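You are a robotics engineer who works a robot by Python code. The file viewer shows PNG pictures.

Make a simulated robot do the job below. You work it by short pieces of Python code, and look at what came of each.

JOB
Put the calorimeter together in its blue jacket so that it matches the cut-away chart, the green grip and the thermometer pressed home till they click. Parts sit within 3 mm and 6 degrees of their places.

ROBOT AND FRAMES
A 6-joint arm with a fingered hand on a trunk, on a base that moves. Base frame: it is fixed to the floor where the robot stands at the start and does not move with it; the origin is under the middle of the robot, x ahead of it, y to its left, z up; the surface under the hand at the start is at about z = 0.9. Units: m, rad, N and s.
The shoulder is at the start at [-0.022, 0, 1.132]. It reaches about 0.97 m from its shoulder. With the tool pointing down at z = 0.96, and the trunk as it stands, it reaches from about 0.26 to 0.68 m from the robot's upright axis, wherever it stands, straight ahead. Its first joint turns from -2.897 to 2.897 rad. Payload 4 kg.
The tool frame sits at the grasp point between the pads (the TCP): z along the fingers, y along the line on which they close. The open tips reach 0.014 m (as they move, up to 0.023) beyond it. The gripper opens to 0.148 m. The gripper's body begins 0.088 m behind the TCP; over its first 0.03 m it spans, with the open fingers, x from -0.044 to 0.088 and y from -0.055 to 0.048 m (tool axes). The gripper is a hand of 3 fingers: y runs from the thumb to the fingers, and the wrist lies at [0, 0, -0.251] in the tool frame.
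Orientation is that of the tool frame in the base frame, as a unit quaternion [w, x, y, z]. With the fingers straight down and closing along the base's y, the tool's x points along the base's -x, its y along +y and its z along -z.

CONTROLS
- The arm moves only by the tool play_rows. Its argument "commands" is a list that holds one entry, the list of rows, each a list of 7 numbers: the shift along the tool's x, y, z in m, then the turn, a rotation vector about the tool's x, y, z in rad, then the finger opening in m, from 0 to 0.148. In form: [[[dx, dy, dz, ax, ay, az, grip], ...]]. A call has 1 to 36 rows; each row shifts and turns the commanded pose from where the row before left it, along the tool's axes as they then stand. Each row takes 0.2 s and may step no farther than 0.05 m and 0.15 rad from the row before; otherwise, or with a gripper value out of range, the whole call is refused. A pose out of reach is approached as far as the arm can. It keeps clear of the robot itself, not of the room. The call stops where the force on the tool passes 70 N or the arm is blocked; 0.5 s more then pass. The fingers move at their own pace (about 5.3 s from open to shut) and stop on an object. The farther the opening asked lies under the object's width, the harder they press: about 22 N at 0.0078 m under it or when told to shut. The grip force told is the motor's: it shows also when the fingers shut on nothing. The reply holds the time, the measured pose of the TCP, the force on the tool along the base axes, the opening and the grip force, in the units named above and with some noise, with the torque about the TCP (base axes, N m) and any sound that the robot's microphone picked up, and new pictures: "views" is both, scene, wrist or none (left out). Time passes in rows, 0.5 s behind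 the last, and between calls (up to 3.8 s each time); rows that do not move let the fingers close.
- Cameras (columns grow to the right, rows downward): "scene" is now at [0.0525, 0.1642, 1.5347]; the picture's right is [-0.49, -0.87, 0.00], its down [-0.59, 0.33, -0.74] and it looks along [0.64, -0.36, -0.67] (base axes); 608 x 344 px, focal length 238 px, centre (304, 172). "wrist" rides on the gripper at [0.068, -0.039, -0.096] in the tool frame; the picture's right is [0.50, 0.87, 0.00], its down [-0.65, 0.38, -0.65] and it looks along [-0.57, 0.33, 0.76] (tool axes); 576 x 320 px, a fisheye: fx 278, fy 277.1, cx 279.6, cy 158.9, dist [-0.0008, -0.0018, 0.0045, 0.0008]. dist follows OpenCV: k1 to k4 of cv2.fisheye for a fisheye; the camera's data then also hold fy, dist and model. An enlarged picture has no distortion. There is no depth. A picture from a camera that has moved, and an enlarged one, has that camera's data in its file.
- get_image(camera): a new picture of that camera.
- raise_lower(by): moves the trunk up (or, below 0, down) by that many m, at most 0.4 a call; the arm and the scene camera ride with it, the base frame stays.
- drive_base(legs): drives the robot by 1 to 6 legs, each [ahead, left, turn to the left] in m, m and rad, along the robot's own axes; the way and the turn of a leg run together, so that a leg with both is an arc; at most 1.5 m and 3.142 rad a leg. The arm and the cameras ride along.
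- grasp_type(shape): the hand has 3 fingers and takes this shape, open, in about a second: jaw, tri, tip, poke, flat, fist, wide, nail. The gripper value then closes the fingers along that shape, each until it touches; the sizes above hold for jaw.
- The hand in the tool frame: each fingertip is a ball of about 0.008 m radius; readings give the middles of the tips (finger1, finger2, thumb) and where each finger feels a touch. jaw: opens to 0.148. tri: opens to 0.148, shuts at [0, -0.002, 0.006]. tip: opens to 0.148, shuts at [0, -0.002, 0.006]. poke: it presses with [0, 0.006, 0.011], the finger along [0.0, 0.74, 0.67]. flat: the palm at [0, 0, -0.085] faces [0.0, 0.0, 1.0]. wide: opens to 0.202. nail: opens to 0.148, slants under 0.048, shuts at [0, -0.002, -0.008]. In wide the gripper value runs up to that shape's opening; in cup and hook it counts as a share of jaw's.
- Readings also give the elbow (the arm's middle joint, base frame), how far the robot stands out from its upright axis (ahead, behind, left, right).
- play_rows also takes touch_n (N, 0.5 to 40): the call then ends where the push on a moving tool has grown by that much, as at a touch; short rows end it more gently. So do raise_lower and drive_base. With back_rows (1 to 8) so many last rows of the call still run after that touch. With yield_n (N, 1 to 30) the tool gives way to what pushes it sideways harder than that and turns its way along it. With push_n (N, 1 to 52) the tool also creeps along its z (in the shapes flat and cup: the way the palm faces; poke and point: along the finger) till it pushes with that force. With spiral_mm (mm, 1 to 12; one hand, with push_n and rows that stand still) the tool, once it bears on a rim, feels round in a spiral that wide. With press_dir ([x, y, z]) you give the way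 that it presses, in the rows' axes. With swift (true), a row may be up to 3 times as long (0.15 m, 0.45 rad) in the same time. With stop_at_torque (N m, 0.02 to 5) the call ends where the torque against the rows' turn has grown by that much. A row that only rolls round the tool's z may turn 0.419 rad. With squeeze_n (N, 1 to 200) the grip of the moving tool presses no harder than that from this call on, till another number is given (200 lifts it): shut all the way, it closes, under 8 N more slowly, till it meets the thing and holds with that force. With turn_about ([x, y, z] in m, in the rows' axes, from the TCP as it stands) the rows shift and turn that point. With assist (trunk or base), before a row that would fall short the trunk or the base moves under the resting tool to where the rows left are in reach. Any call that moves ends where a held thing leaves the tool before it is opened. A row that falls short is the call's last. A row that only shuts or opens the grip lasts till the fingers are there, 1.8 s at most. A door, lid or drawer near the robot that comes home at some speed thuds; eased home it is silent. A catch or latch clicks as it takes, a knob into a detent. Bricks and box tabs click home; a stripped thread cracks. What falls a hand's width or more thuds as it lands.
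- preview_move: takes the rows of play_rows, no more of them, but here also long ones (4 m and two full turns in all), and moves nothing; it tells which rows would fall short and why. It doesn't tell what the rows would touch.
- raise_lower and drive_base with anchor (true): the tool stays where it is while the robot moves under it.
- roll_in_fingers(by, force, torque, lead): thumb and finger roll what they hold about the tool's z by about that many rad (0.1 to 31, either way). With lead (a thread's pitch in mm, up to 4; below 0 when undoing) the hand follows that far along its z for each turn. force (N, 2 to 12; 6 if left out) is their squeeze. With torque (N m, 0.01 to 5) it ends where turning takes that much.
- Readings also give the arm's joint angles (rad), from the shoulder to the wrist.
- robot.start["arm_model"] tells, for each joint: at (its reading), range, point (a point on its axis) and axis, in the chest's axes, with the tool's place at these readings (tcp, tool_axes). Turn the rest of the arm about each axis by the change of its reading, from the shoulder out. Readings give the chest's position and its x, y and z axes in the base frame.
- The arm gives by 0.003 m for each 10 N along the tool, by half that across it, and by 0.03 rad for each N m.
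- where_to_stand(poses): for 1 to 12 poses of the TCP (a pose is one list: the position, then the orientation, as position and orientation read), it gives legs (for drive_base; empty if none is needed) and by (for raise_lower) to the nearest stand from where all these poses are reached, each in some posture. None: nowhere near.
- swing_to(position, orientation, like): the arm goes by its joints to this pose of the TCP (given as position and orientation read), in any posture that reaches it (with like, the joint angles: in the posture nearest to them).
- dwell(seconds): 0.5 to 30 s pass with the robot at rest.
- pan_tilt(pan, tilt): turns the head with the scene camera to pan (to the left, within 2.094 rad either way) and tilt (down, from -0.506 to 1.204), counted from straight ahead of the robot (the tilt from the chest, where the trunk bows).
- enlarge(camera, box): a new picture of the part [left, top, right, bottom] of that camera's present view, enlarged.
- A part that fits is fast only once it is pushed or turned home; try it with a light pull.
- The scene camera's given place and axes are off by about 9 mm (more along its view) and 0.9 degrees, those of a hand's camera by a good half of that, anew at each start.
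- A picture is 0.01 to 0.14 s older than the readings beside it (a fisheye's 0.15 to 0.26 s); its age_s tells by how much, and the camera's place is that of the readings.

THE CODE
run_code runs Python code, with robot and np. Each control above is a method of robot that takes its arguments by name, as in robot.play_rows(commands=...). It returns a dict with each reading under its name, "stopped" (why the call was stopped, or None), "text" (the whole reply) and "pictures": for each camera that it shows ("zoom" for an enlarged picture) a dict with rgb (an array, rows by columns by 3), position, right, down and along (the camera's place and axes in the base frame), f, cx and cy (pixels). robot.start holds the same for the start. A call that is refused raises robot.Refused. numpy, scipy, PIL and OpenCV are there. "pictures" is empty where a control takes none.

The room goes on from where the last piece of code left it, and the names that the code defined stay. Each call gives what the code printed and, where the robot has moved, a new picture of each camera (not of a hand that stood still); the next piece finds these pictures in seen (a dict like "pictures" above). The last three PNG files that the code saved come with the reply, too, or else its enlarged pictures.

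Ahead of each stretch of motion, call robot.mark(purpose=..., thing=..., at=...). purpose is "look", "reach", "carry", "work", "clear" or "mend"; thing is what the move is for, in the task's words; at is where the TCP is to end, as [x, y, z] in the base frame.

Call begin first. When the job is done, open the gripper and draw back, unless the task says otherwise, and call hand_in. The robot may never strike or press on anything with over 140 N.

Request:
begin()

```text
The code runs in /workdir/runs/start0.
t: 0.0
position: [0.4129, 0.0871, 1.1963]
orientation: [-0.001, 0.0, 1.0, 0.0]
wrist_force: [0.9, -0.3, -0.6]
torque: [-0.03, 0.04, 0.0]
gripper_width: 0.1479
finger_force: 0.0
shape: jaw
fingertips: [[0.0711, 0.041, 0.006], [-0.0715, 0.0409, 0.0069], [0.0006, -0.0814, 0.0055]]
joint angles: [-0.218, 0.044, 0.0, 1.655, -0.028, 1.319, -1.347]
elbow: [0.0785, 0.013, 1.4953]
trunk travel left (down, up): [-0.281, 0.036]
robot x, y, heading: [0.0004, -0.0009, 0.002]
stands out: [0.496, 0.273, 0.362, 0.26]
chest position: [-0.052, -0.0005, 1.1351]
chest axes: [[0.9921, 0.0, -0.1255], [0.0, 1.0, 0.0], [0.1255, 0.0, 0.9921]]
head pan, tilt: [-0.517, 0.74]
at 0 s; pictures: scene, wrist
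```

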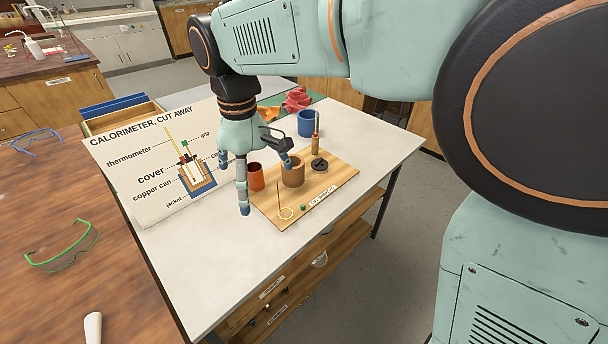

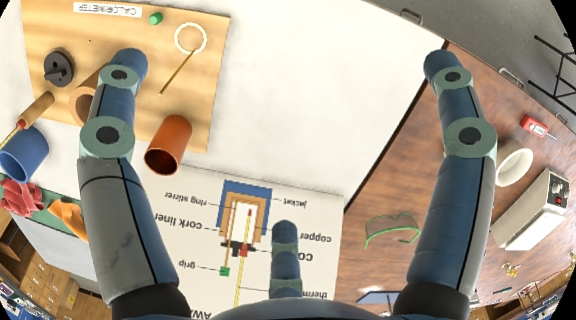

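```python
from PIL import Image
import cv2
def save(p,name,s=1):
    im=Image.fromarray(np.asarray(p['rgb']).astype(np.uint8))
    if s!=1: im=im.resize((int(im.width*s),int(im.height*s)),Image.LANCZOS)
    im.save(name)
print(robot.start.keys())
print(robot.start['arm_model'])
for k,p in robot.start['pictures'].items(): print(k,{a:b for a,b in p.items() if a!='rgb'})
z1=robot.enlarge(camera='scene',box=[80,95,250,230])['pictures']['zoom']
z2=robot.enlarge(camera='scene',box=[235,100,375,235])['pictures']['zoom']
z3=robot.enlarge(camera='wrist',box=[140,160,350,320])['pictures']['zoom']
for z in (z1,z2,z3): print(z['rgb'].shape,{a:b for a,b in z.items() if a!='rgb'})
save(z1,'a.png');save(z2,'b.png');save(z3,'c.png')
```

```text
dict_keys(['stopped', 'text', 't', 'position', 'orientation', 'wrist_force', 'torque', 'gripper_width', 'finger_force', 'shape', 'fingertips', 'joint angles', 'elbow', 'trunk travel left (down, up)', 'robot x, y, heading', 'stands out', 'chest position', 'chest axes', 'head pan, tilt', 'pictures', 'arm_model'])
{'at': [-0.21852, 0.04451, 0.0, 1.6544, -0.02827, 1.31947, -1.34705], 'range': [[-2.86234, 2.86234], [-1.46608, 2.05949], [0.0, 0.0], [0.03491, 2.56563], [-2.86234, 2.86234], [-2.00713, 2.00713], [-3.00197, 3.00197]], 'point': [[0.03, 0.0, -0.1675], [0.03, 0.0, 0.0], [0.0349, 0.0011, 0.1122], [0.0833, 0.0118, 0.3723], [0.1951, 0.0367, 0.3959], [0.4227, 0.0872, 0.3659], [0.4315, 0.0872, 0.2965]], 'axis': [[0.0, 0.0, -1.0], [-0.2167, 0.9762, 0.0], [0.0, 0.0, 0.0], [-0.2167, 0.9762, 0.0], [0.9682, 0.215, -0.1276], [-0.2202, 0.9751, -0.0281], [0.1261, -0.0001, -0.992]], 'slides': [False, False, False, False, False, False, False], 'tcp': [0.4543, 0.0872, 0.1173], 'tool_axes': [[-0.992, -0.0001, -0.1261], [-0.0001, 1.0, -0.0001], [0.1261, -0.0001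, -0.992]]}
scene {'position': array([0.0525, 0.1642, 1.5347]), 'right': array([-0.4935, -0.8697,  0.    ]), 'down': array([-0.5863,  0.3327, -0.7387]), 'along': array([ 0.6424, -0.3646, -0.6741]), 'f': 237.9, 'cx': 304.0, 'cy': 172.0, 'age_s': 0.079}
wrist {'position': array([0.3445, 0.048 , 1.2916]), 'right': array([-0.4987,  0.8668,  0.    ]), 'down': array([0.6563, 0.3776, 0.6531]), 'along': array([ 0.566 ,  0.3257, -0.7572]), 'f': 278.0, 'cx': 279.6, 'cy': 158.9, 'fy': 277.1, 'dist': array([-0.0008, -0.0018,  0.0045,  0.0008]), 'model': 'fisheye', 'age_s': 0.229}
(344, 608, 3) {'position': array([0.0525, 0.1642, 1.5347]), 'right': array([-0.4935, -0.8697,  0.    ]), 'down': array([-0.5863,  0.3327, -0.7387]), 'along': array([ 0.6424, -0.3646, -0.6741]), 'f': 606.2, 'cx': 658.2, 'cy': 196.2, 'age_s': 0.079}
(344, 608, 3) {'position': array([0.0525, 0.1642, 1.5347]), 'right': array([-0.4935, -0.8697,  0.    ]), 'down': array([-0.5863,  0.3327, -0.7387]), 'along': array([ 0.6424, -0.3646, -0.6741]), 'f': 606.2, 'cx': 301.5, 'cy': 183.5, 'age_s': 0.079}
(576, 576, 3) {'position': array([0.3445, 0.048 , 1.2916]), 'right': array([-0.4987,  0.8668,  0.    ]), 'down': array([0.6563, 0.3776, 0.6531]), 'along': array([ 0.566 ,  0.3257, -0.7572]), 'f': 622.5, 'cx': 393.0, 'cy': 58.9, 'age_s': 0.229}
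at 0 s; pictures: a.png, b.png, c.png
```

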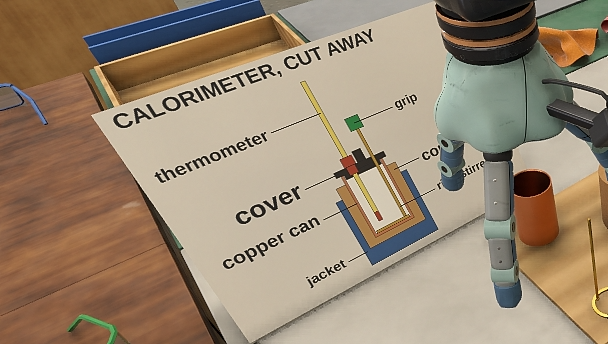

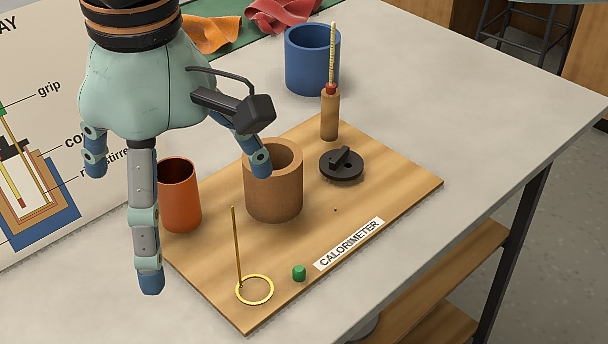

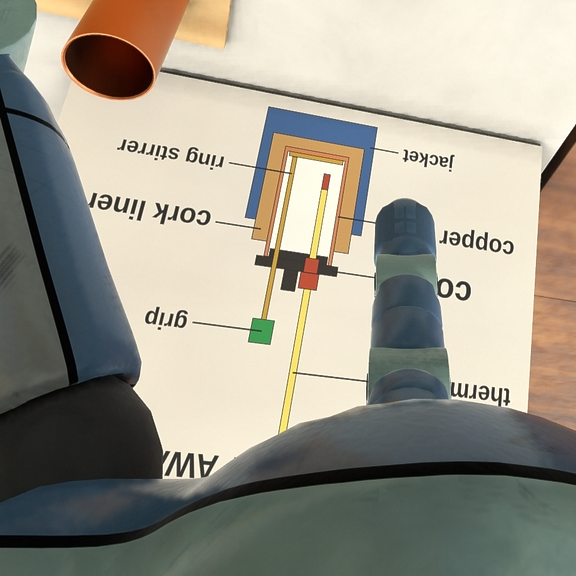

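```python
z4=robot.enlarge(camera='wrist',box=[195,175,295,290])['pictures']['zoom']
z5=robot.enlarge(camera='wrist',box=[0,20,140,190])['pictures']['zoom']
z6=robot.enlarge(camera='wrist',box=[110,0,240,190])['pictures']['zoom']
for z in (z4,z5,z6): print(z['rgb'].shape,{a:b for a,b in z.items() if a!='rgb'})
save(z4,'a.png',2);save(z5,'b.png',2);save(z6,'c.png',2)
```

```text
(576, 576, 3) {'position': array([0.3445, 0.048 , 1.2916]), 'right': array([-0.4987,  0.8668,  0.    ]), 'down': array([0.6563, 0.3776, 0.6531]), 'along': array([ 0.566 ,  0.3257, -0.7572]), 'f': 1219.7, 'cx': 459.2, 'cy': -71.2, 'age_s': 0.229}
(576, 576, 3) {'position': array([0.3445, 0.048 , 1.2916]), 'right': array([-0.4987,  0.8668,  0.    ]), 'down': array([0.6563, 0.3776, 0.6531]), 'along': array([ 0.566 ,  0.3257, -0.7572]), 'f': 450.4, 'cx': 824.4, 'cy': 453.6, 'age_s': 0.229}
(576, 576, 3) {'position': array([0.3445, 0.048 , 1.2916]), 'right': array([-0.4987,  0.8668,  0.    ]), 'down': array([0.6563, 0.3776, 0.6531]), 'along': array([ 0.566 ,  0.3257, -0.7572]), 'f': 648.3, 'cx': 596.3, 'cy': 492.1, 'age_s': 0.229}
at 0 s; pictures: a.png, b.png, c.png
```

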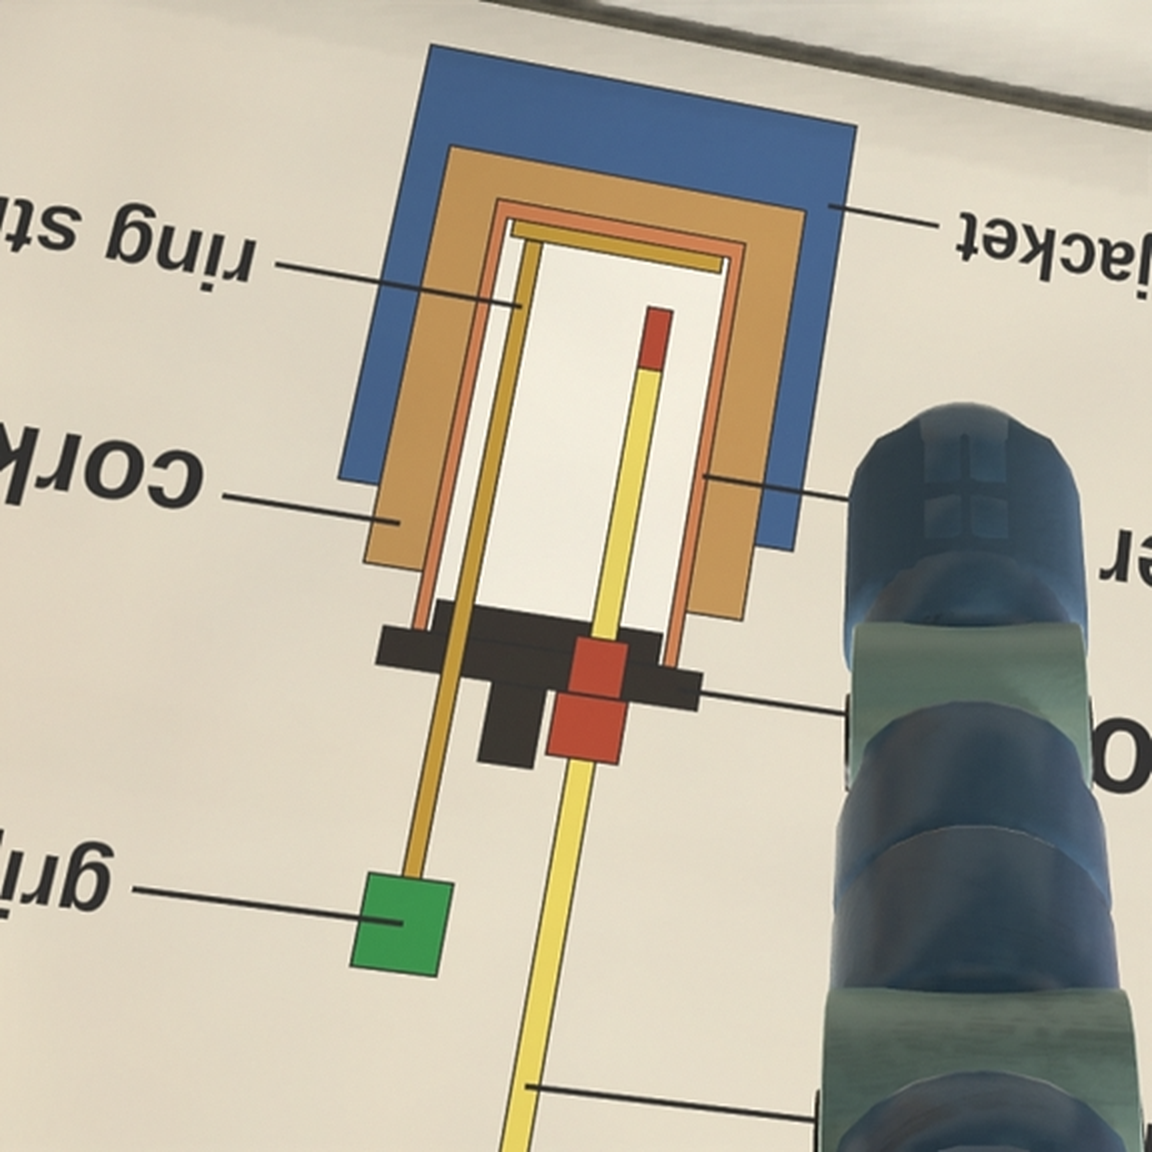

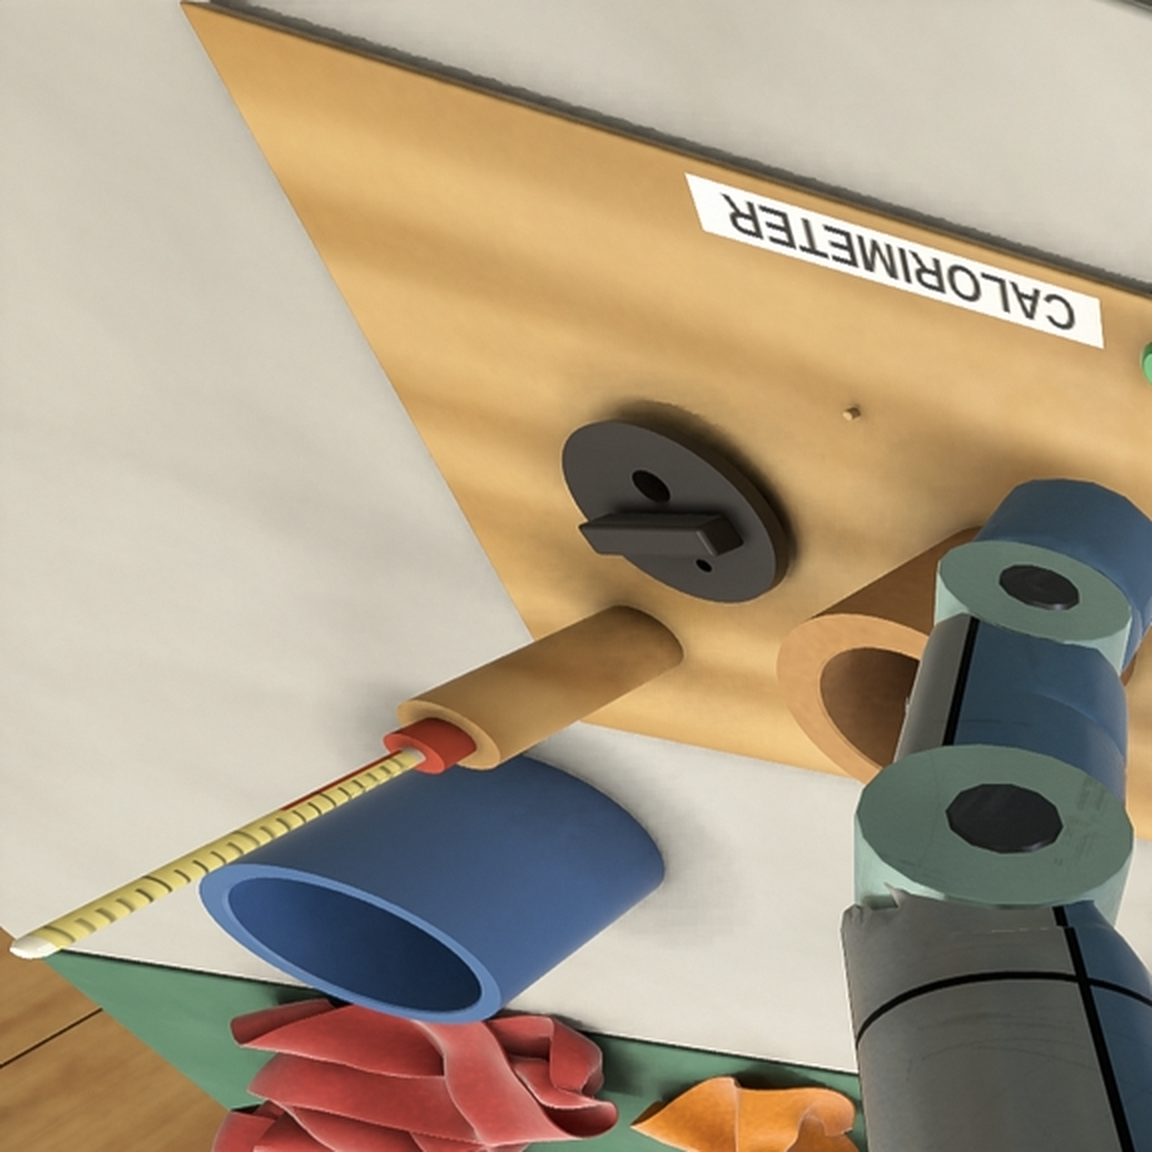

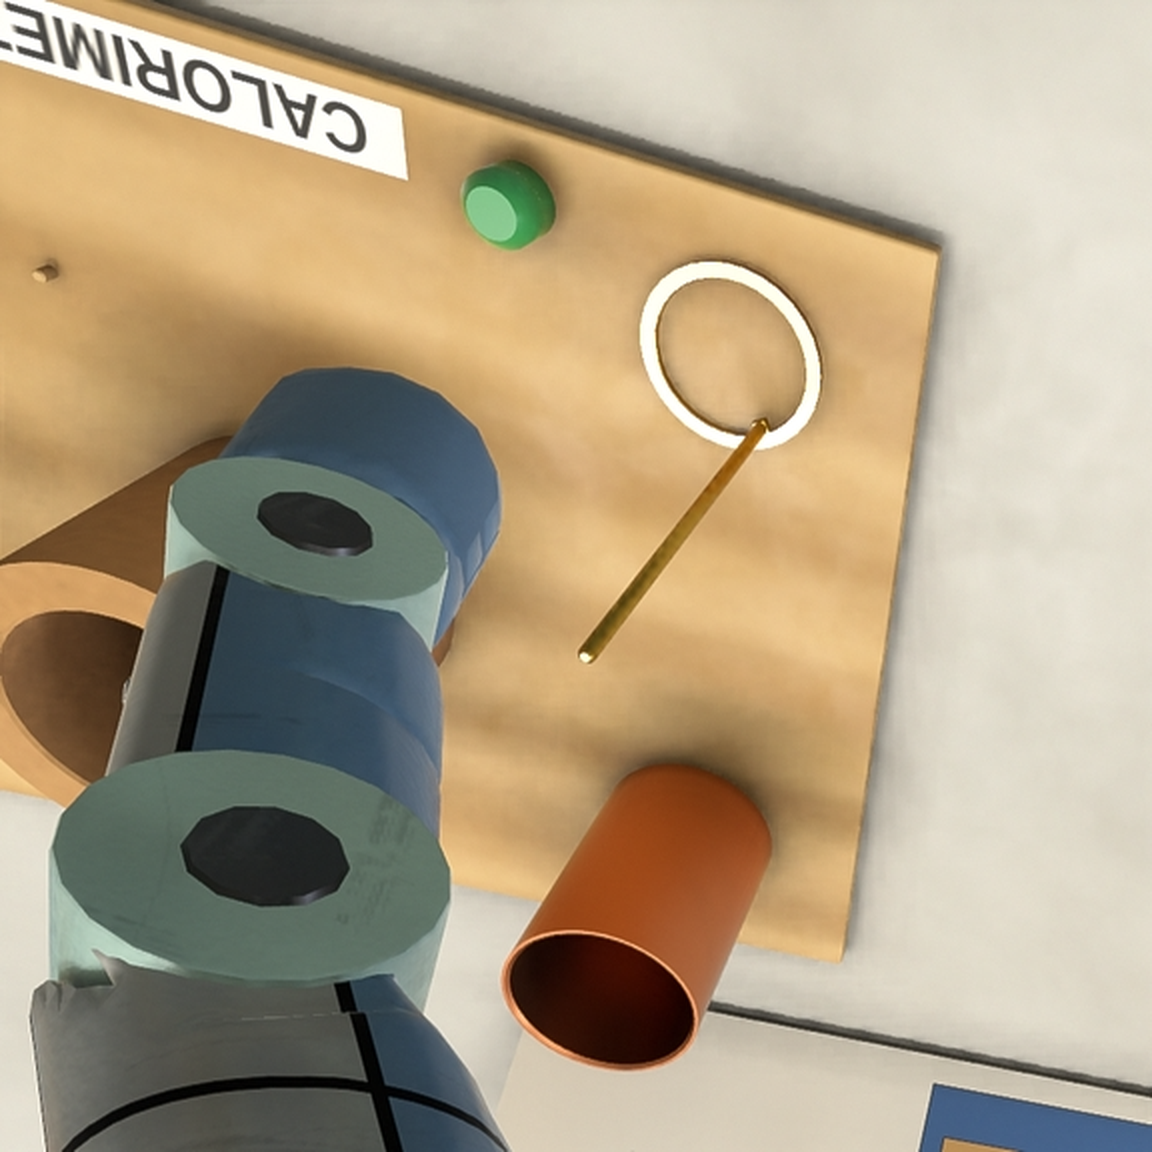

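```python
s1=robot.enlarge(camera='scene',box=[268,104,368,160])['pictures']['zoom']
s2=robot.enlarge(camera='scene',box=[242,140,342,196])['pictures']['zoom']
s3=robot.enlarge(camera='scene',box=[242,176,342,232])['pictures']['zoom']
for z in (s1,s2,s3): print(z['rgb'].shape,{a:b for a,b in z.items() if a!='rgb'})
save(s1,'a.png',2);save(s2,'b.png',2);save(s3,'c.png',2)
```

```text
(344, 608, 3) {'position': array([0.0525, 0.1642, 1.5347]), 'right': array([-0.4935, -0.8697,  0.    ]), 'down': array([-0.5863,  0.3327, -0.7387]), 'along': array([ 0.6424, -0.3646, -0.6741]), 'f': 1446.4, 'cx': 218.9, 'cy': 415.2, 'age_s': 0.079}
(344, 608, 3) {'position': array([0.0525, 0.1642, 1.5347]), 'right': array([-0.4935, -0.8697,  0.    ]), 'down': array([-0.5863,  0.3327, -0.7387]), 'along': array([ 0.6424, -0.3646, -0.6741]), 'f': 1446.4, 'cx': 377.0, 'cy': 196.3, 'age_s': 0.079}
(344, 608, 3) {'position': array([0.0525, 0.1642, 1.5347]), 'right': array([-0.4935, -0.8697,  0.    ]), 'down': array([-0.5863,  0.3327, -0.7387]), 'along': array([ 0.6424, -0.3646, -0.6741]), 'f': 1446.4, 'cx': 377.0, 'cy': -22.6, 'age_s': 0.079}
at 0 s; pictures: a.png, b.png, c.png
```

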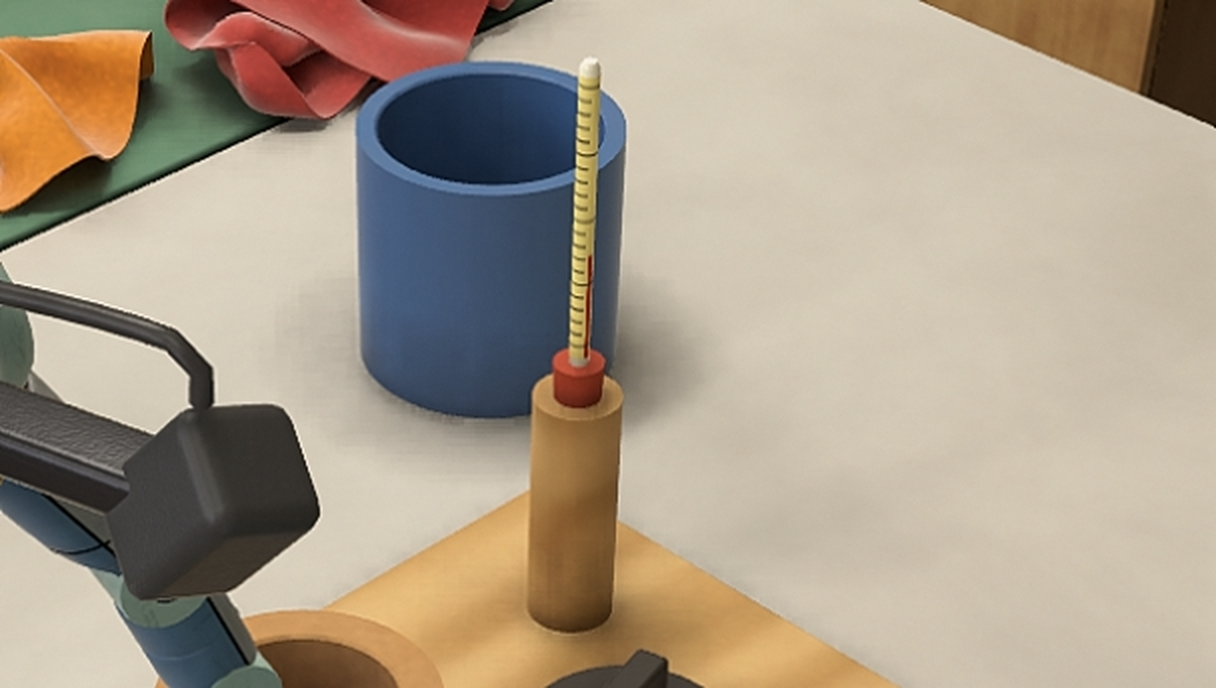

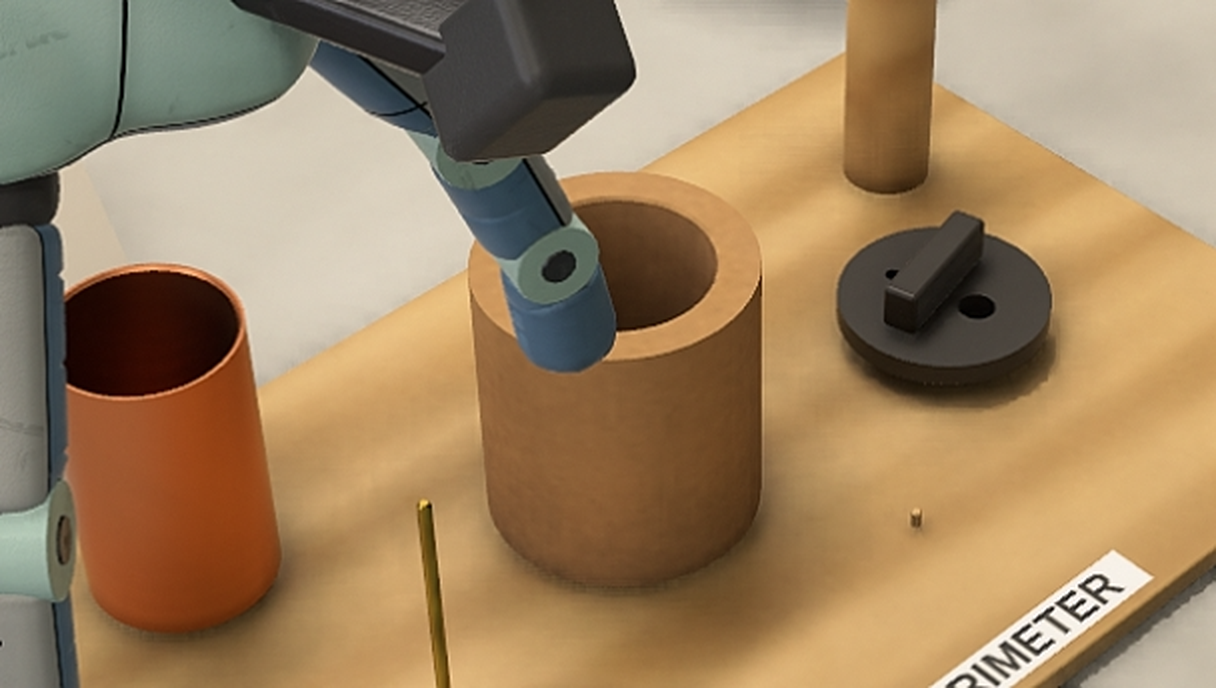

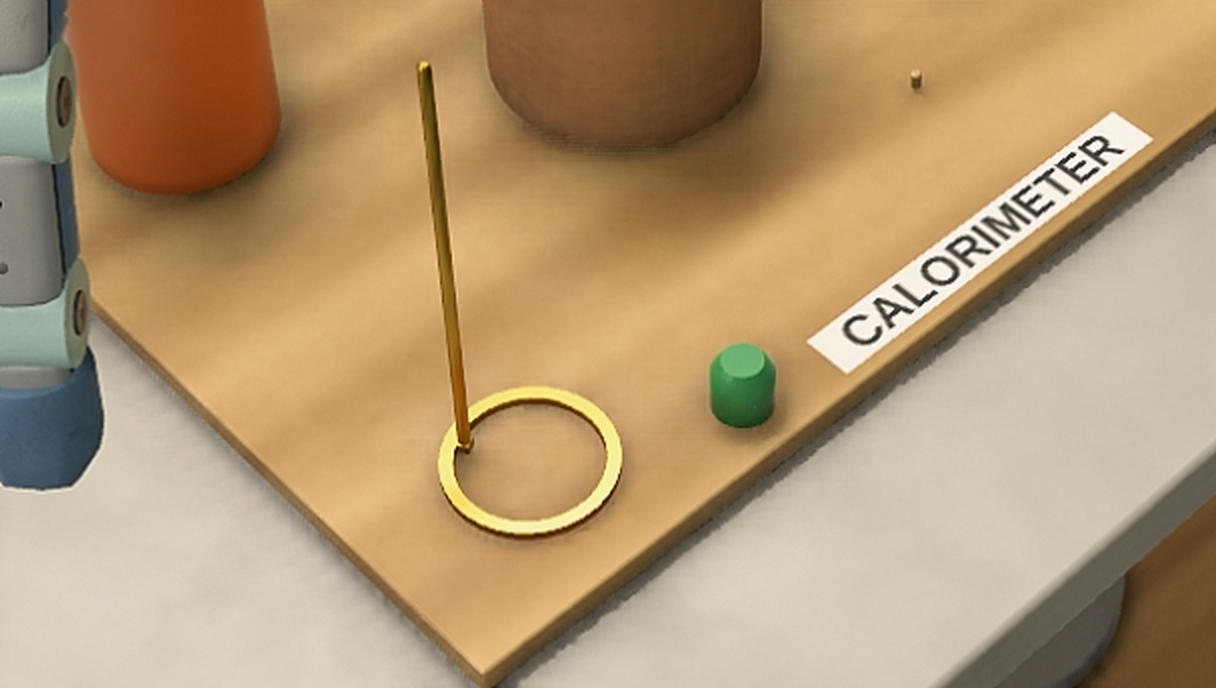

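```python
from scipy.spatial.transform import Rotation as R
from scipy.optimize import least_squares
def ray(p,u,v):
    d=p['right']*(u-p['cx'])/p['f']+p['down']*(v-p['cy'])/p.get('fy',p['f'])+p['along']
    return np.array(p['position']),d/np.linalg.norm(d)
def tri(obs):
    A=np.zeros((3,3));b=np.zeros(3);rs=[ray(*o) for o in obs]
    for o,d in rs:
        M=np.eye(3)-np.outer(d,d);A+=M;b+=M@o
    x=np.linalg.solve(A,b)
    return x,[np.linalg.norm(np.cross(x-o,d)) for o,d in rs]
def onz(p,u,v,z):
    o,d=ray(p,u,v);return o+d*(z-o[2])/d[2]
H=lambda p,u,v,s=2:(p,u/s,v/s)
F={'rodtip':[H(s3,424,66),H(z6,586,657)],
'rodbase':[H(s3,464,446),H(z6,760,426)],
'griptop':[H(s3,742,360),H(z6,490,213)],
'peg':[H(s3,916,73),H(z6,41,273),H(z5,849,414)],
'corner':[H(s3,484,675),H(z6,938,250)],
'thtip':[H(s1,590,64),H(z5,24,948)],
'l1':[H(s3,807,342),H(z6,408,180),H(z5,1104,348)],
'l2':[H(s3,847,373),H(z6,404,109),H(z5,1099,298)],
'l3':[H(s3,1153,138),H(z5,685,173)],
'l4':[H(s3,1115,112),H(z5,703,231)],
'bighole':[H(s2,977,306),H(z5,651,486)],
}
np.set_printoptions(precision=4,suppress=True)
for k,o in F.items():
    x,e=tri(o);print(k,x,np.round(e,4))
```

```text
rodtip [0.4777 0.0084 1.0951] [0.0029 0.0029]
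rodbase [0.4959 0.0023 0.9384] [0.0033 0.0033]
griptop [ 0.4777 -0.068   0.9473] [0.0051 0.0051]
peg [ 0.5599 -0.1717  0.9244] [0.0092 0.0046 0.0046]
corner [0.4366 0.026  0.9299] [0.0037 0.0037]
thtip [ 0.7873 -0.3119  1.0776] [0.0016 0.0016]
l1 [ 0.4887 -0.0919  0.9269] [0.0077 0.0038 0.0038]
l2 [ 0.4742 -0.0956  0.9264] [0.0079 0.0043 0.0037]
l3 [ 0.5154 -0.2309  0.9079] [0.0068 0.0068]
l4 [ 0.533  -0.2298  0.904 ] [0.0068 0.0068]
bighole [ 0.641  -0.2507  0.9108] [0.0068 0.0068]
at 0 s; pictures: none, as the robot has not moved
```

```python
for k in ['rodbase','corner','l1','l2','l3','l4','peg']:
    print(k,[onz(*o,0.908) for o in F[k]])
def circ(p,pts,z,s=2):
    P=np.array([onz(p,u/s,v/s,z)[:2] for u,v in pts])
    A=np.c_[2*P,np.ones(len(P))];c=np.linalg.lstsq(A,(P**2).sum(1),rcond=None)[0]
    r=np.sqrt(c[2]+c[0]**2+c[1]**2)
    return np.array([c[0],c[1],z,2*r,np.std(np.linalg.norm(P-c[:2],axis=1))])
print('jacket base',circ(s1,[(362,355),(380,385),(420,406),(480,417),(525,414),(617,360)],0.9))
for z in (0.98,0.99,1.0): print('jacket top',circ(s1,[(356,130),(400,80),(490,61),(570,73),(627,122),(570,184),(490,195),(400,178)],z), circ(z5,[(200,888),(260,863),(400,900),(500,990),(460,1023),(330,998),(240,945)],z))
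print('liner base',circ(s2,[(490,520),(520,560),(570,582),(625,588),(690,575),(740,542),(760,500)],0.908))
for z in (0.98,0.99,1.0): print('liner top',circ(s2,[(469,272),(570,176),(620,171),(700,187),(762,262),(720,332),(630,361)],z))
print('can base',circ(s2,[(92,585),(120,620),(175,633),(230,621),(270,590),(281,560)],0.908),circ(z6,[(625,778),(670,765),(720,778),(760,812),(771,850)],0.908))
for z in (0.98,0.99,1.0,1.01): print('can top',circ(s2,[(70,294),(110,272),(160,264),(215,276),(247,320),(215,375),(140,401),(75,388)],z),circ(z6,[(502,980),(530,938),(580,930),(650,955),(698,1020),(670,1062),(620,1069),(545,1040)],z))
print('ring',circ(s3,[(439,460),(470,405),(535,386),(595,405),(622,455),(590,515),(530,534),(465,515)],0.911),circ(z6,[(640,330),(665,280),(715,261),(785,295),(821,370),(800,430),(745,449),(675,415)],0.911))
print('cover',circ(s2,[(838,297),(870,245),(930,226),(1020,247),(1052,298),(1020,348),(945,369),(870,348)],0.922),circ(z5,[(562,465),(580,428),(615,420),(700,455),(760,520),(777,575),(735,603),(660,583)],0.922))
print('holder',circ(s1,[(528,606),(540,625),(570,632),(600,624),(612,607)],0.908))
```

```text
rodbase [array([ 0.5168, -0.009 ,  0.908 ]), array([0.5107, 0.0014, 0.908 ])]
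corner [array([0.4487, 0.0177, 0.908 ]), array([0.444 , 0.0281, 0.908 ])]
l1 [array([ 0.5024, -0.1082,  0.908 ]), array([ 0.4966, -0.0949,  0.908 ]), array([ 0.4963, -0.0948,  0.908 ])]
l2 [array([ 0.4873, -0.1122,  0.908 ]), array([ 0.481 , -0.0981,  0.908 ]), array([ 0.481 , -0.0988,  0.908 ])]
l3 [array([ 0.5195, -0.2387,  0.908 ]), array([ 0.5125, -0.2226,  0.908 ])]
l4 [array([ 0.5342, -0.2351,  0.908 ]), array([ 0.5281, -0.2189,  0.908 ])]
peg [array([ 0.5782, -0.1915,  0.908 ]), array([ 0.5677, -0.176 ,  0.908 ]), array([ 0.568 , -0.1759,  0.908 ])]
jacket base [ 0.8979 -0.3391  0.9     0.1034  0.0004]
jacket top [ 0.9232 -0.3543  0.98    0.1054  0.0005] [ 0.9068 -0.3371  0.98    0.1074  0.0019]
jacket top [ 0.9075 -0.345   0.99    0.1035  0.0004] [ 0.8887 -0.3248  0.99    0.104   0.0019]
jacket top [ 0.8918 -0.3356  1.      0.1016  0.0004] [ 0.8707 -0.3124  1.      0.1005  0.0018]
liner base [ 0.6313 -0.1177  0.908   0.0856  0.0002]
liner top [ 0.6517 -0.1283  0.98    0.0885  0.0004]
liner top [ 0.6409 -0.123   0.99    0.0869  0.0004]
liner top [ 0.6301 -0.1177  1.      0.0853  0.0003]
can base [0.6675 0.012  0.908  0.0568 0.0001] [0.6592 0.0231 0.908  0.0566 0.0001]
can top [0.692  0.0053 0.98   0.06   0.0003] [0.679  0.0214 0.98   0.0596 0.0006]
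can top [0.6804 0.0081 0.99   0.0589 0.0003] [0.6682 0.0223 0.99   0.0577 0.0006]
can top [0.6689 0.011  1.     0.0578 0.0003] [0.6575 0.0231 1.     0.0558 0.0006]
can top [0.6574 0.0139 1.01   0.0567 0.0003] [0.6468 0.024  1.01   0.0539 0.0005]
ring [ 0.502  -0.0219  0.911   0.0496  0.0002] [ 0.4962 -0.0103  0.911   0.048   0.0002]
cover [ 0.6467 -0.2445  0.922   0.0709  0.0006] [ 0.6371 -0.2281  0.922   0.0693  0.0004]
holder [ 0.7286 -0.2727  0.908   0.0295  0.0002]
at 0 s; pictures: none, as the robot has not moved
```

```python
S0=robot.start['pictures']['scene']
for uv in [(193,343),(425,139),(329,98),(300,249)]: print(uv,onz(S0,*uv,0.9))
print('leg foot',onz(S0,373,238,0))
def Rdown(yaw): return R.from_euler('z',yaw)*R.from_quat([0,1,0,0])
def q_wxyz(r): x,y,z,w=r.as_quat(); return [w,x,y,z]
def pose(p,yaw): return list(map(float,p))+q_wxyz(Rdown(yaw))
for yaw in (0,0.8):
  for ps in ([[0.885,-0.32,1.0]],[[0.885,-0.32,1.12]],[[0.885,-0.32,1.2]],[[0.885,-0.32,1.0],[0.885,-0.32,1.2],[0.49,-0.07,0.92],[0.659,0.023,1.0],[0.659,0.023,1.13],[0.51,0,1.17],[0.637,-0.228,0.92]]):
    r=robot.where_to_stand(poses=[pose(p,yaw) for p in ps]); print(yaw,len(ps),ps[0],r['text'])
z=robot.enlarge(camera='scene',box=[170,130,520,344])['pictures']['zoom'];save(z,'a.png',2)
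save(S0,'b.png',2)
```

```text
(193, 343) [0.2902 0.3118 0.9   ]
(425, 139) [ 0.5774 -0.783   0.9   ]
(329, 98) [ 1.1566 -0.635   0.9   ]
(300, 249) [ 0.3729 -0.0042  0.9   ]
leg foot [ 0.6402 -0.7516  0.    ]
0 1 [0.885, -0.32, 1.0] legs: [[0.3, -0.525, 0.0]]
by: 0.0
0 1 [0.885, -0.32, 1.12] legs: [[0.3, -0.525, 0.0]]
by: 0.0
0 1 [0.885, -0.32, 1.2] legs: None
by: None
0 7 [0.885, -0.32, 1.0] legs: None
by: None
0.8 1 [0.885, -0.32, 1.0] legs: [[0.3, -0.525, 0.0]]
by: 0.0
0.8 1 [0.885, -0.32, 1.12] legs: [[0.3, -0.525, 0.0]]
by: 0.0
0.8 1 [0.885, -0.32, 1.2] legs: None
by: None
0.8 7 [0.885, -0.32, 1.0] legs: None
by: None
at 0 s; pictures: scene, wrist, a.png, b.png
```

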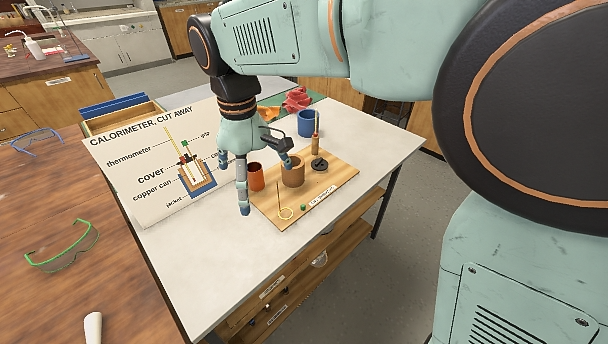

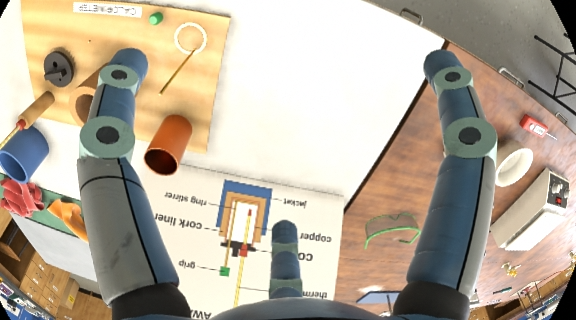

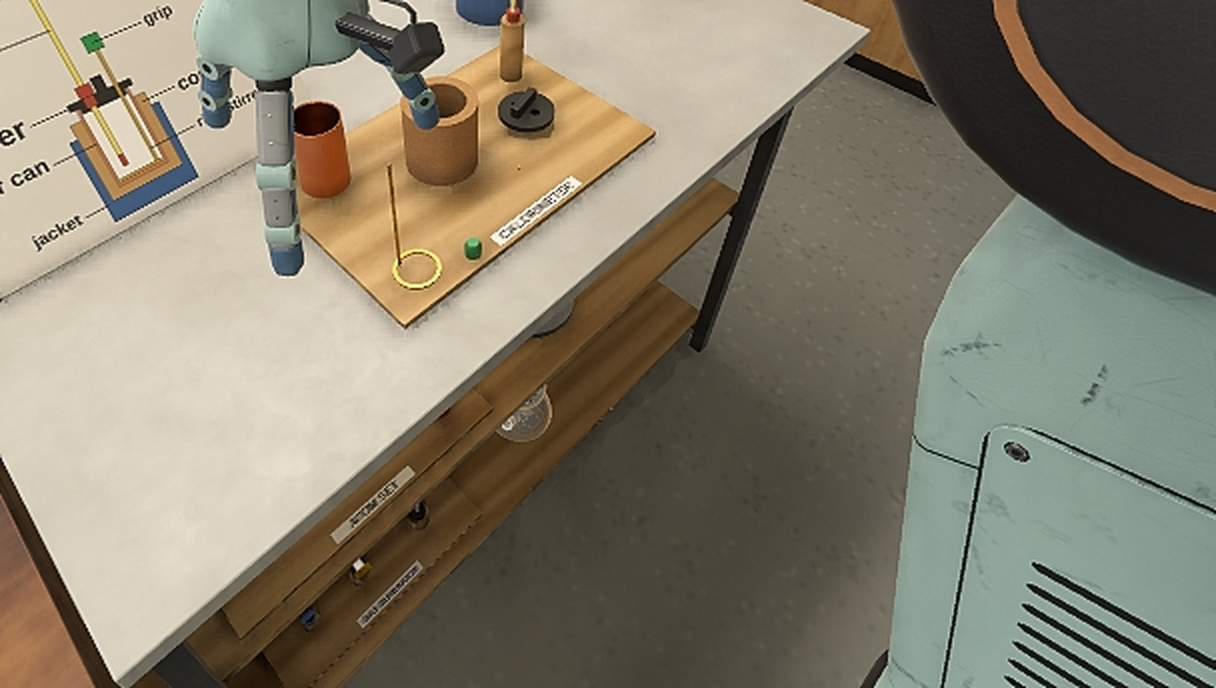

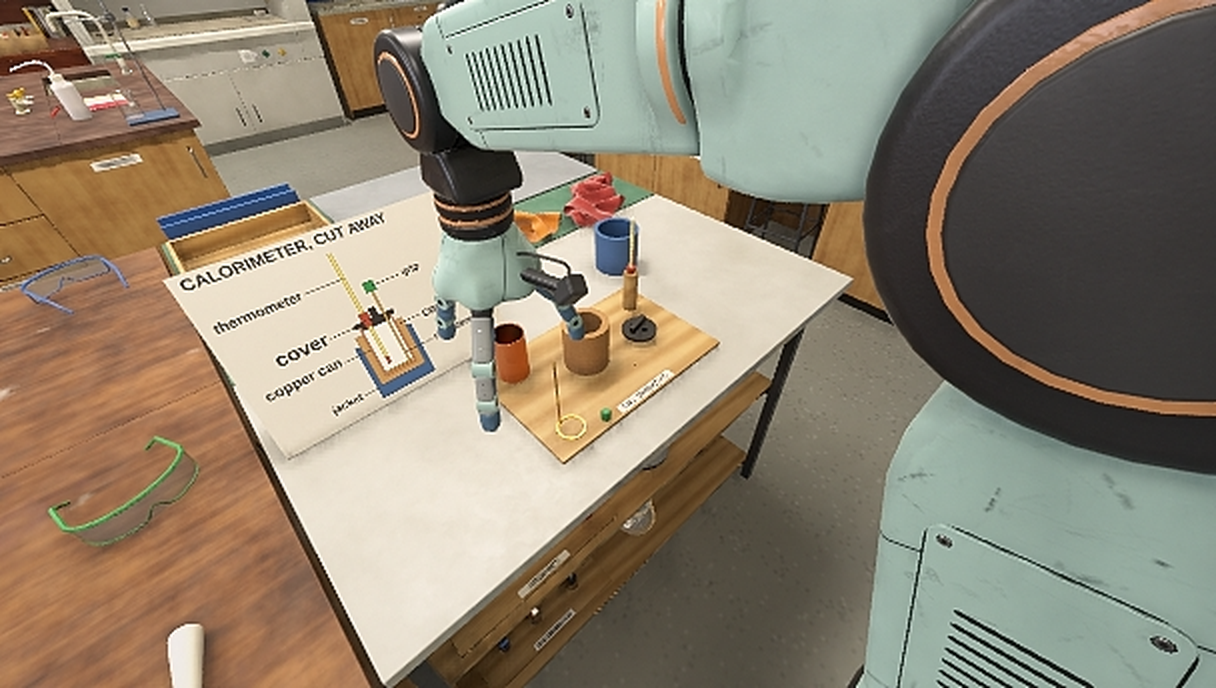

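```python
src=np.float32([(432,44),(857,126),(794,551),(338,479)]);dst=np.float32([(-50.5,0),(50.5,0),(50.5,98),(-50.5,98)])
Hm=cv2.getPerspectiveTransform(src,dst)
pts={'liner bl':(450,145),'liner br':(806,211),'liner tl':(363,562),'liner tr':(742,620),'can bl':(497,199),'can br':(746,244),'can in bl':(507,218),'can tl':(413,628),'ring l':(511,235),'ring r':(721,274),'cov bl':(384,626),'cov tl':(375,663),'cov tr':(698,711),'spig l':(437,600),'spig r':(663,634),'handle tl':(477,761),'handle tr':(533,769),'collar tl':(546,754),'collar tr':(618,765),'collar bl':(555,692),'plug bl':(577,637),'plug br':(628,644),'bulb l':(648,306),'bulb r':(673,311),'grip bl':(368,872),'grip br':(454,884),'grip tl':(350,966),'rod':(413,877)}
for k,p in pts.items(): print(k,cv2.perspectiveTransform(np.float32([[p]]),Hm)[0,0].round(1))
for z in (1.14,1.16,1.17,1.18,1.19):
    print(z,robot.where_to_stand(poses=[pose([0.885,-0.32,z],0.5)])['text'])
p0=np.array(robot.start['position']);R0=Rdown(0)
for z in (1.0,1.14,1.18,1.2):
    d=R0.inv().apply(np.array([0.72,0,z])-p0)
    print(z,robot.preview_move(commands=[[list(d)+[0,0,0,0.148]]])['text'])
```

```text
liner bl [-41.8  22.3]
liner br [41.5 22.3]
liner tl [-41.7 114. ]
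liner tr [ 41.3 114.1]
can bl [-29.1  32.4]
can br [28.8 32.4]
can in bl [-26.   36.3]
can tl [-28.6 125.7]
ring l [-24.4  39.9]
ring r [24.2 40.2]
cov bl [-34.7 126.1]
cov tl [-34.9 133.7]
cov tr [ 34.8 134. ]
spig l [-24.8 119.4]
spig r [ 24.5 119.4]
handle tl [-10.1 149.9]
handle tr [  1.8 150. ]
collar tl [  4.  146.7]
collar tr [ 19.5 146.9]
collar bl [  3.6 134.3]
plug bl [  6.1 122.6]
plug br [ 17.3 122.5]
bulb l [ 8.9 50.2]
bulb r [14.7 50.4]
grip bl [-27.8 173.8]
grip br [-10.  173.9]
grip tl [-27.6 191.4]
rod [-18.6 173.6]
1.14 legs: [[0.3, -0.525, 0.0], [0.0, 0.0, -0.524]]
by: 0.0
1.16 legs: [[0.3, -0.525, 0.0], [0.0, 0.0, -1.047]]
by: 0.0
1.17 legs: None
by: None
1.18 legs: None
by: None
1.19 legs: None
by: None
1.0 would fall short: row 1 (row 1: the arm is stretched; short by 0.038 m and 0.0 rad; no clear posture reaches the last pose from here; it does with the base 0.1 m ahead and 0.0 to the left; it does with the tool turned by [0.367, -0.367, 0.0] rad about the base axes; with assist the robot looks for a place from which the rows are in reach)
fingertips at the last pose, as now bent (base frame): [[0.649, 0.041, 0.993], [0.791, 0.041, 0.993], [0.72, -0.082, 0.993]]
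1.14 would fall short: row 1 (row 1: the arm is stretched; short by 0.073 m and 0.0 rad; no clear posture reaches the last pose from here; it does with the base 0.2 m ahead and 0.0 to the left; it does with the tool turned by [0.0, -0.524, 0.0] rad about the base axes; with assist the robot looks for a place from which the rows are in reach)
fingertips at the last pose, as now bent (base frame): [[0.649, 0.041, 1.133], [0.791, 0.041, 1.133], [0.72, -0.082, 1.133]]
1.18 would fall short: row 1 (row 1: the arm is stretched; short by 0.087 m and 0.0 rad; no clear posture reaches the last pose from here; it does with the base 0.2 m ahead and 0.0 to the left; it does with the tool turned by [0.0, -0.524, 0.0] rad about the base axes; with assist the robot looks for a place from which the rows are in reach)
fingertips at the last pose, as now bent (base frame): [[0.649, 0.041, 1.173], [0.791, 0.041, 1.173], [0.72, -0.082, 1.173]]
1.2 would fall short: row 1 (row 1: the arm is stretched; short by 0.093 m and 0.0 rad; no clear posture reaches the last pose from here; it does with the base 0.2 m ahead and 0.0 to the left; with assist the robot looks for a place from which the rows are in reach)
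fingertips at the last pose, as now bent (base frame): [[0.649, 0.041, 1.193], [0.791, 0.041, 1.193], [0.72, -0.082, 1.193]]
at 0 s; pictures: scene, wrist
```

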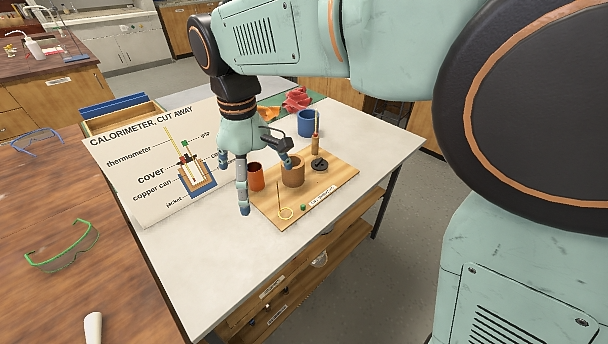

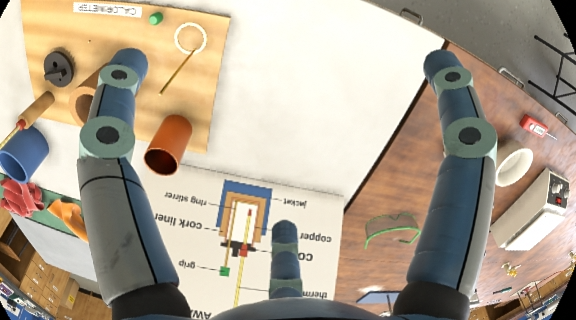

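```python
th=np.arctan2(0.5774-0.2902,0.3118+0.783);print(th)
th=0.245
nv=np.array([np.cos(th),np.sin(th)]);tv=np.array([-np.sin(th),np.cos(th)])
for t in (-0.3,-0.4,-0.45,-0.5):
  for n in (0.74,0.76,0.78,0.80):
    xy=n*nv+t*tv
    r=robot.where_to_stand(poses=[pose([xy[0],xy[1],1.12],0.5)])
    L=r.get('legs')
    print(t,n,L,r.get('by'),None if not L else (round(float(np.dot(L[0][:2],nv)),3),round(float(np.dot(L[0][:2],tv)),3)))
for x,z in ((0.635,1.18),(0.65,1.14),(0.64,1.14)):
    d=R0.inv().apply(np.array([x,0,z])-p0)
    print(x,z,robot.preview_move(commands=[[list(d)+[0,0,0,0.148]]])['text'])
for h in (0.1,0.15,0.2): print('lower shelf edge',h,np.dot(onz(z,*np.array([600,415])/2,h)[:2],nv) if isinstance(z,dict) else np.dot(onz(S0,343,243,h)[:2],nv))
```

```text
0.25655023644996533
-0.3 0.74 [[0.225, -0.225, 0.0]] 0.0 (0.164, -0.273)
-0.3 0.76 [[0.225, -0.225, 0.0]] 0.0 (0.164, -0.273)
-0.3 0.78 [[0.225, -0.225, 0.0]] 0.0 (0.164, -0.273)
-0.3 0.8 [[0.225, -0.225, 0.0], [0.0, 0.0, -1.047]] 0.0 (0.164, -0.273)
-0.4 0.74 [[0.225, -0.225, 0.0]] 0.0 (0.164, -0.273)
-0.4 0.76 [[0.225, -0.225, 0.0]] 0.0 (0.164, -0.273)
-0.4 0.78 [[0.225, -0.225, 0.0], [0.0, 0.0, -1.047]] 0.0 (0.164, -0.273)
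-0.4 0.8 None None None
-0.45 0.74 [[0.225, -0.225, 0.0]] 0.0 (0.164, -0.273)
-0.45 0.76 [[0.225, -0.225, 0.0]] 0.0 (0.164, -0.273)
-0.45 0.78 [[0.3, -0.525, 0.0], [0.0, 0.0, -0.524]] 0.0 (0.164, -0.582)
-0.45 0.8 None None None
-0.5 0.74 [[0.3, -0.525, 0.0]] 0.0 (0.164, -0.582)
-0.5 0.76 [[0.3, -0.525, 0.0]] 0.0 (0.164, -0.582)
-0.5 0.78 [[0.3, -0.525, 0.0]] 0.0 (0.164, -0.582)
-0.5 0.8 None None None
0.635 1.18 every row is in reach
fingertips at the last pose, as now bent (base frame): [[0.564, 0.041, 1.173], [0.706, 0.041, 1.173], [0.635, -0.082, 1.173]]
0.65 1.14 every row is in reach
fingertips at the last pose, as now bent (base frame): [[0.579, 0.041, 1.133], [0.721, 0.041, 1.133], [0.65, -0.082, 1.133]]
0.64 1.14 every row is in reach
fingertips at the last pose, as now bent (base frame): [[0.569, 0.041, 1.133], [0.711, 0.041, 1.133], [0.64, -0.082, 1.133]]
lower shelf edge 0.1 0.5334794494230563
lower shelf edge 0.15 0.5180504576013615
lower shelf edge 0.2 0.5026214657796667
at 0 s; pictures: scene, wrist
```

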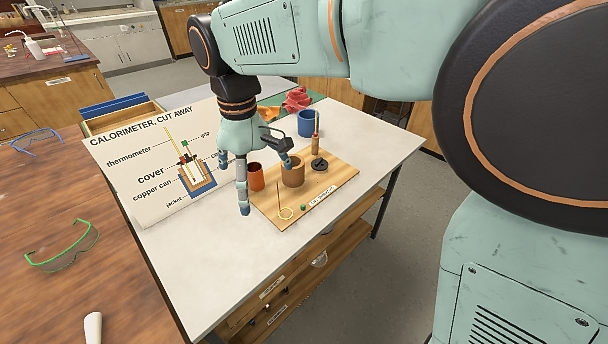

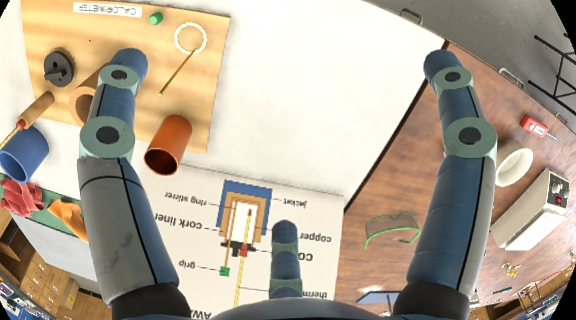

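```python
for zz in (1.11,1.12,1.13,1.14): print(zz,onz(*H(s1,590,60),zz),onz(*H(z5,14,950),zz))
n_,t_=0.155,-0.48
goal=n_*nv+t_*tv
V=np.array([[np.sin(th)/th,-(1-np.cos(th))/th],[(1-np.cos(th))/th,np.sin(th)/th]])
al=np.linalg.solve(V,goal);print(goal,al)
assert onz(*H(s1,590,60),1.15)[0]<0.72
robot.mark(purpose='reach',thing='cork liner',at=[0.647,-0.242,1.196])
r=robot.drive_base(legs=[[float(al[0]),float(al[1]),th]]);print(r['text'])
robot.mark(purpose='look',thing='calorimeter parts',at=list(r['position']))
r=robot.pan_tilt(pan=0.0,tilt=0.8);print(r['text'])
last=r
```

```text
1.11 [ 0.7398 -0.2797  1.11  ] [ 0.7202 -0.2595  1.11  ]
1.12 [ 0.7236 -0.2693  1.12  ] [ 0.6995 -0.2425  1.12  ]
1.13 [ 0.7075 -0.2588  1.13  ] [ 0.6788 -0.2256  1.13  ]
1.14 [ 0.6913 -0.2484  1.14  ] [ 0.6581 -0.2087  1.14  ]
[ 0.2668 -0.4281] [ 0.213  -0.4586]
t: 4.6
position: [0.6509, -0.2406, 1.196]
orientation: [0.0, -0.121, 0.993, 0.0]
wrist_force: [-0.5, -0.3, -0.2]
torque: [0.0, 0.04, 0.0]
gripper_width: 0.1479
finger_force: 0.0
shape: jaw
fingertips: [[0.0711, 0.041, 0.006], [-0.0715, 0.0409, 0.0069], [0.0006, -0.0814, 0.0055]]
joint angles: [-0.218, 0.044, 0.0, 1.655, -0.028, 1.319, -1.347]
elbow: [0.3397, -0.3936, 1.4929]
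trunk travel left (down, up): [-0.281, 0.036]
robot x, y, heading: [0.2697, -0.425, 0.246]
stands out: [0.496, 0.273, 0.362, 0.26]
chest position: [0.2207, -0.4366, 1.1356]
chest axes: [[0.963, 0.2387, -0.1255], [-0.2406, 0.9706, -0.0003], [0.1218, 0.0305, 0.9921]]
head pan, tilt: [-0.517, 0.74]
t: 6.0
position: [0.6512, -0.2402, 1.1955]
orientation: [0.0, -0.121, 0.993, 0.0]
wrist_force: [0.0, -0.7, 1.4]
torque: [0.05, -0.02, -0.01]
gripper_width: 0.1479
finger_force: 0.0
shape: jaw
fingertips: [[0.0711, 0.041, 0.006], [-0.0715, 0.0409, 0.0069], [0.0006, -0.0814, 0.0055]]
joint angles: [-0.218, 0.044, 0.0, 1.655, -0.028, 1.319, -1.347]
elbow: [0.3397, -0.3936, 1.4929]
trunk travel left (down, up): [-0.281, 0.036]
robot x, y, heading: [0.2698, -0.4252, 0.246]
stands out: [0.496, 0.273, 0.335, 0.26]
chest position: [0.2208, -0.4371, 1.1356]
chest axes: [[0.9629, 0.2388, -0.1255], [-0.2407, 0.9706, 0.0], [0.1218, 0.0302, 0.9921]]
head pan, tilt: [-0.002, 0.801]
at 6 s; pictures: scene, wrist
```

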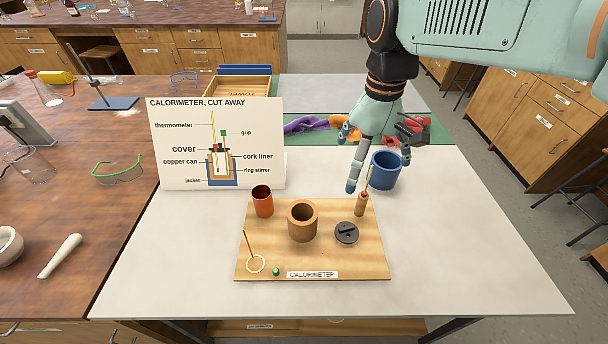

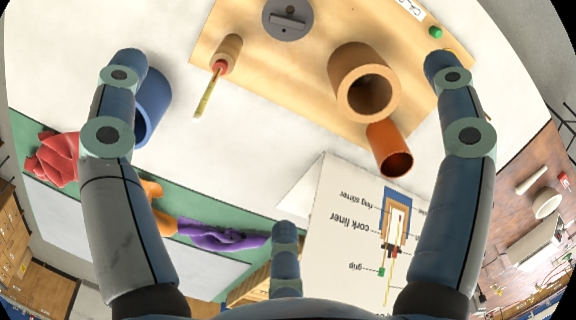

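```python
def zoom(cam,box):
    r=robot.enlarge(camera=cam,box=[int(b) for b in box]);p=r['pictures']['zoom'];p['cam']=cam
    return p
for p in (s1,s2,s3): p['cam']='scene'
for p in (z4,z5,z6): p['cam']='wrist'
t1=zoom('scene',[228,228,330,286]);t2=zoom('scene',[300,222,404,284]);t3=zoom('scene',[325,146,430,206])
save(t1,'a.png',2);save(t2,'b.png',2);save(t3,'c.png',2)
print({a:b for a,b in t1.items() if a!='rgb'})
print(robot.enlarge(camera='scene',box=[0,0,100,100]).keys())
```

```text
{'position': array([ 0.2803, -0.2066,  1.5292]), 'right': array([ 0.2389, -0.971 ,  0.    ]), 'down': array([-0.697 , -0.1715, -0.6963]), 'along': array([ 0.6761,  0.1663, -0.7177]), 'f': 1410.9, 'cx': 452.3, 'cy': -332.1, 'age_s': 0.104, 'cam': 'scene'}
dict_keys(['stopped', 'text', '3.44 times; it has an f, cx and cy of its own', 'pictures'])
at 6 s; pictures: a.png, b.png, c.png
```

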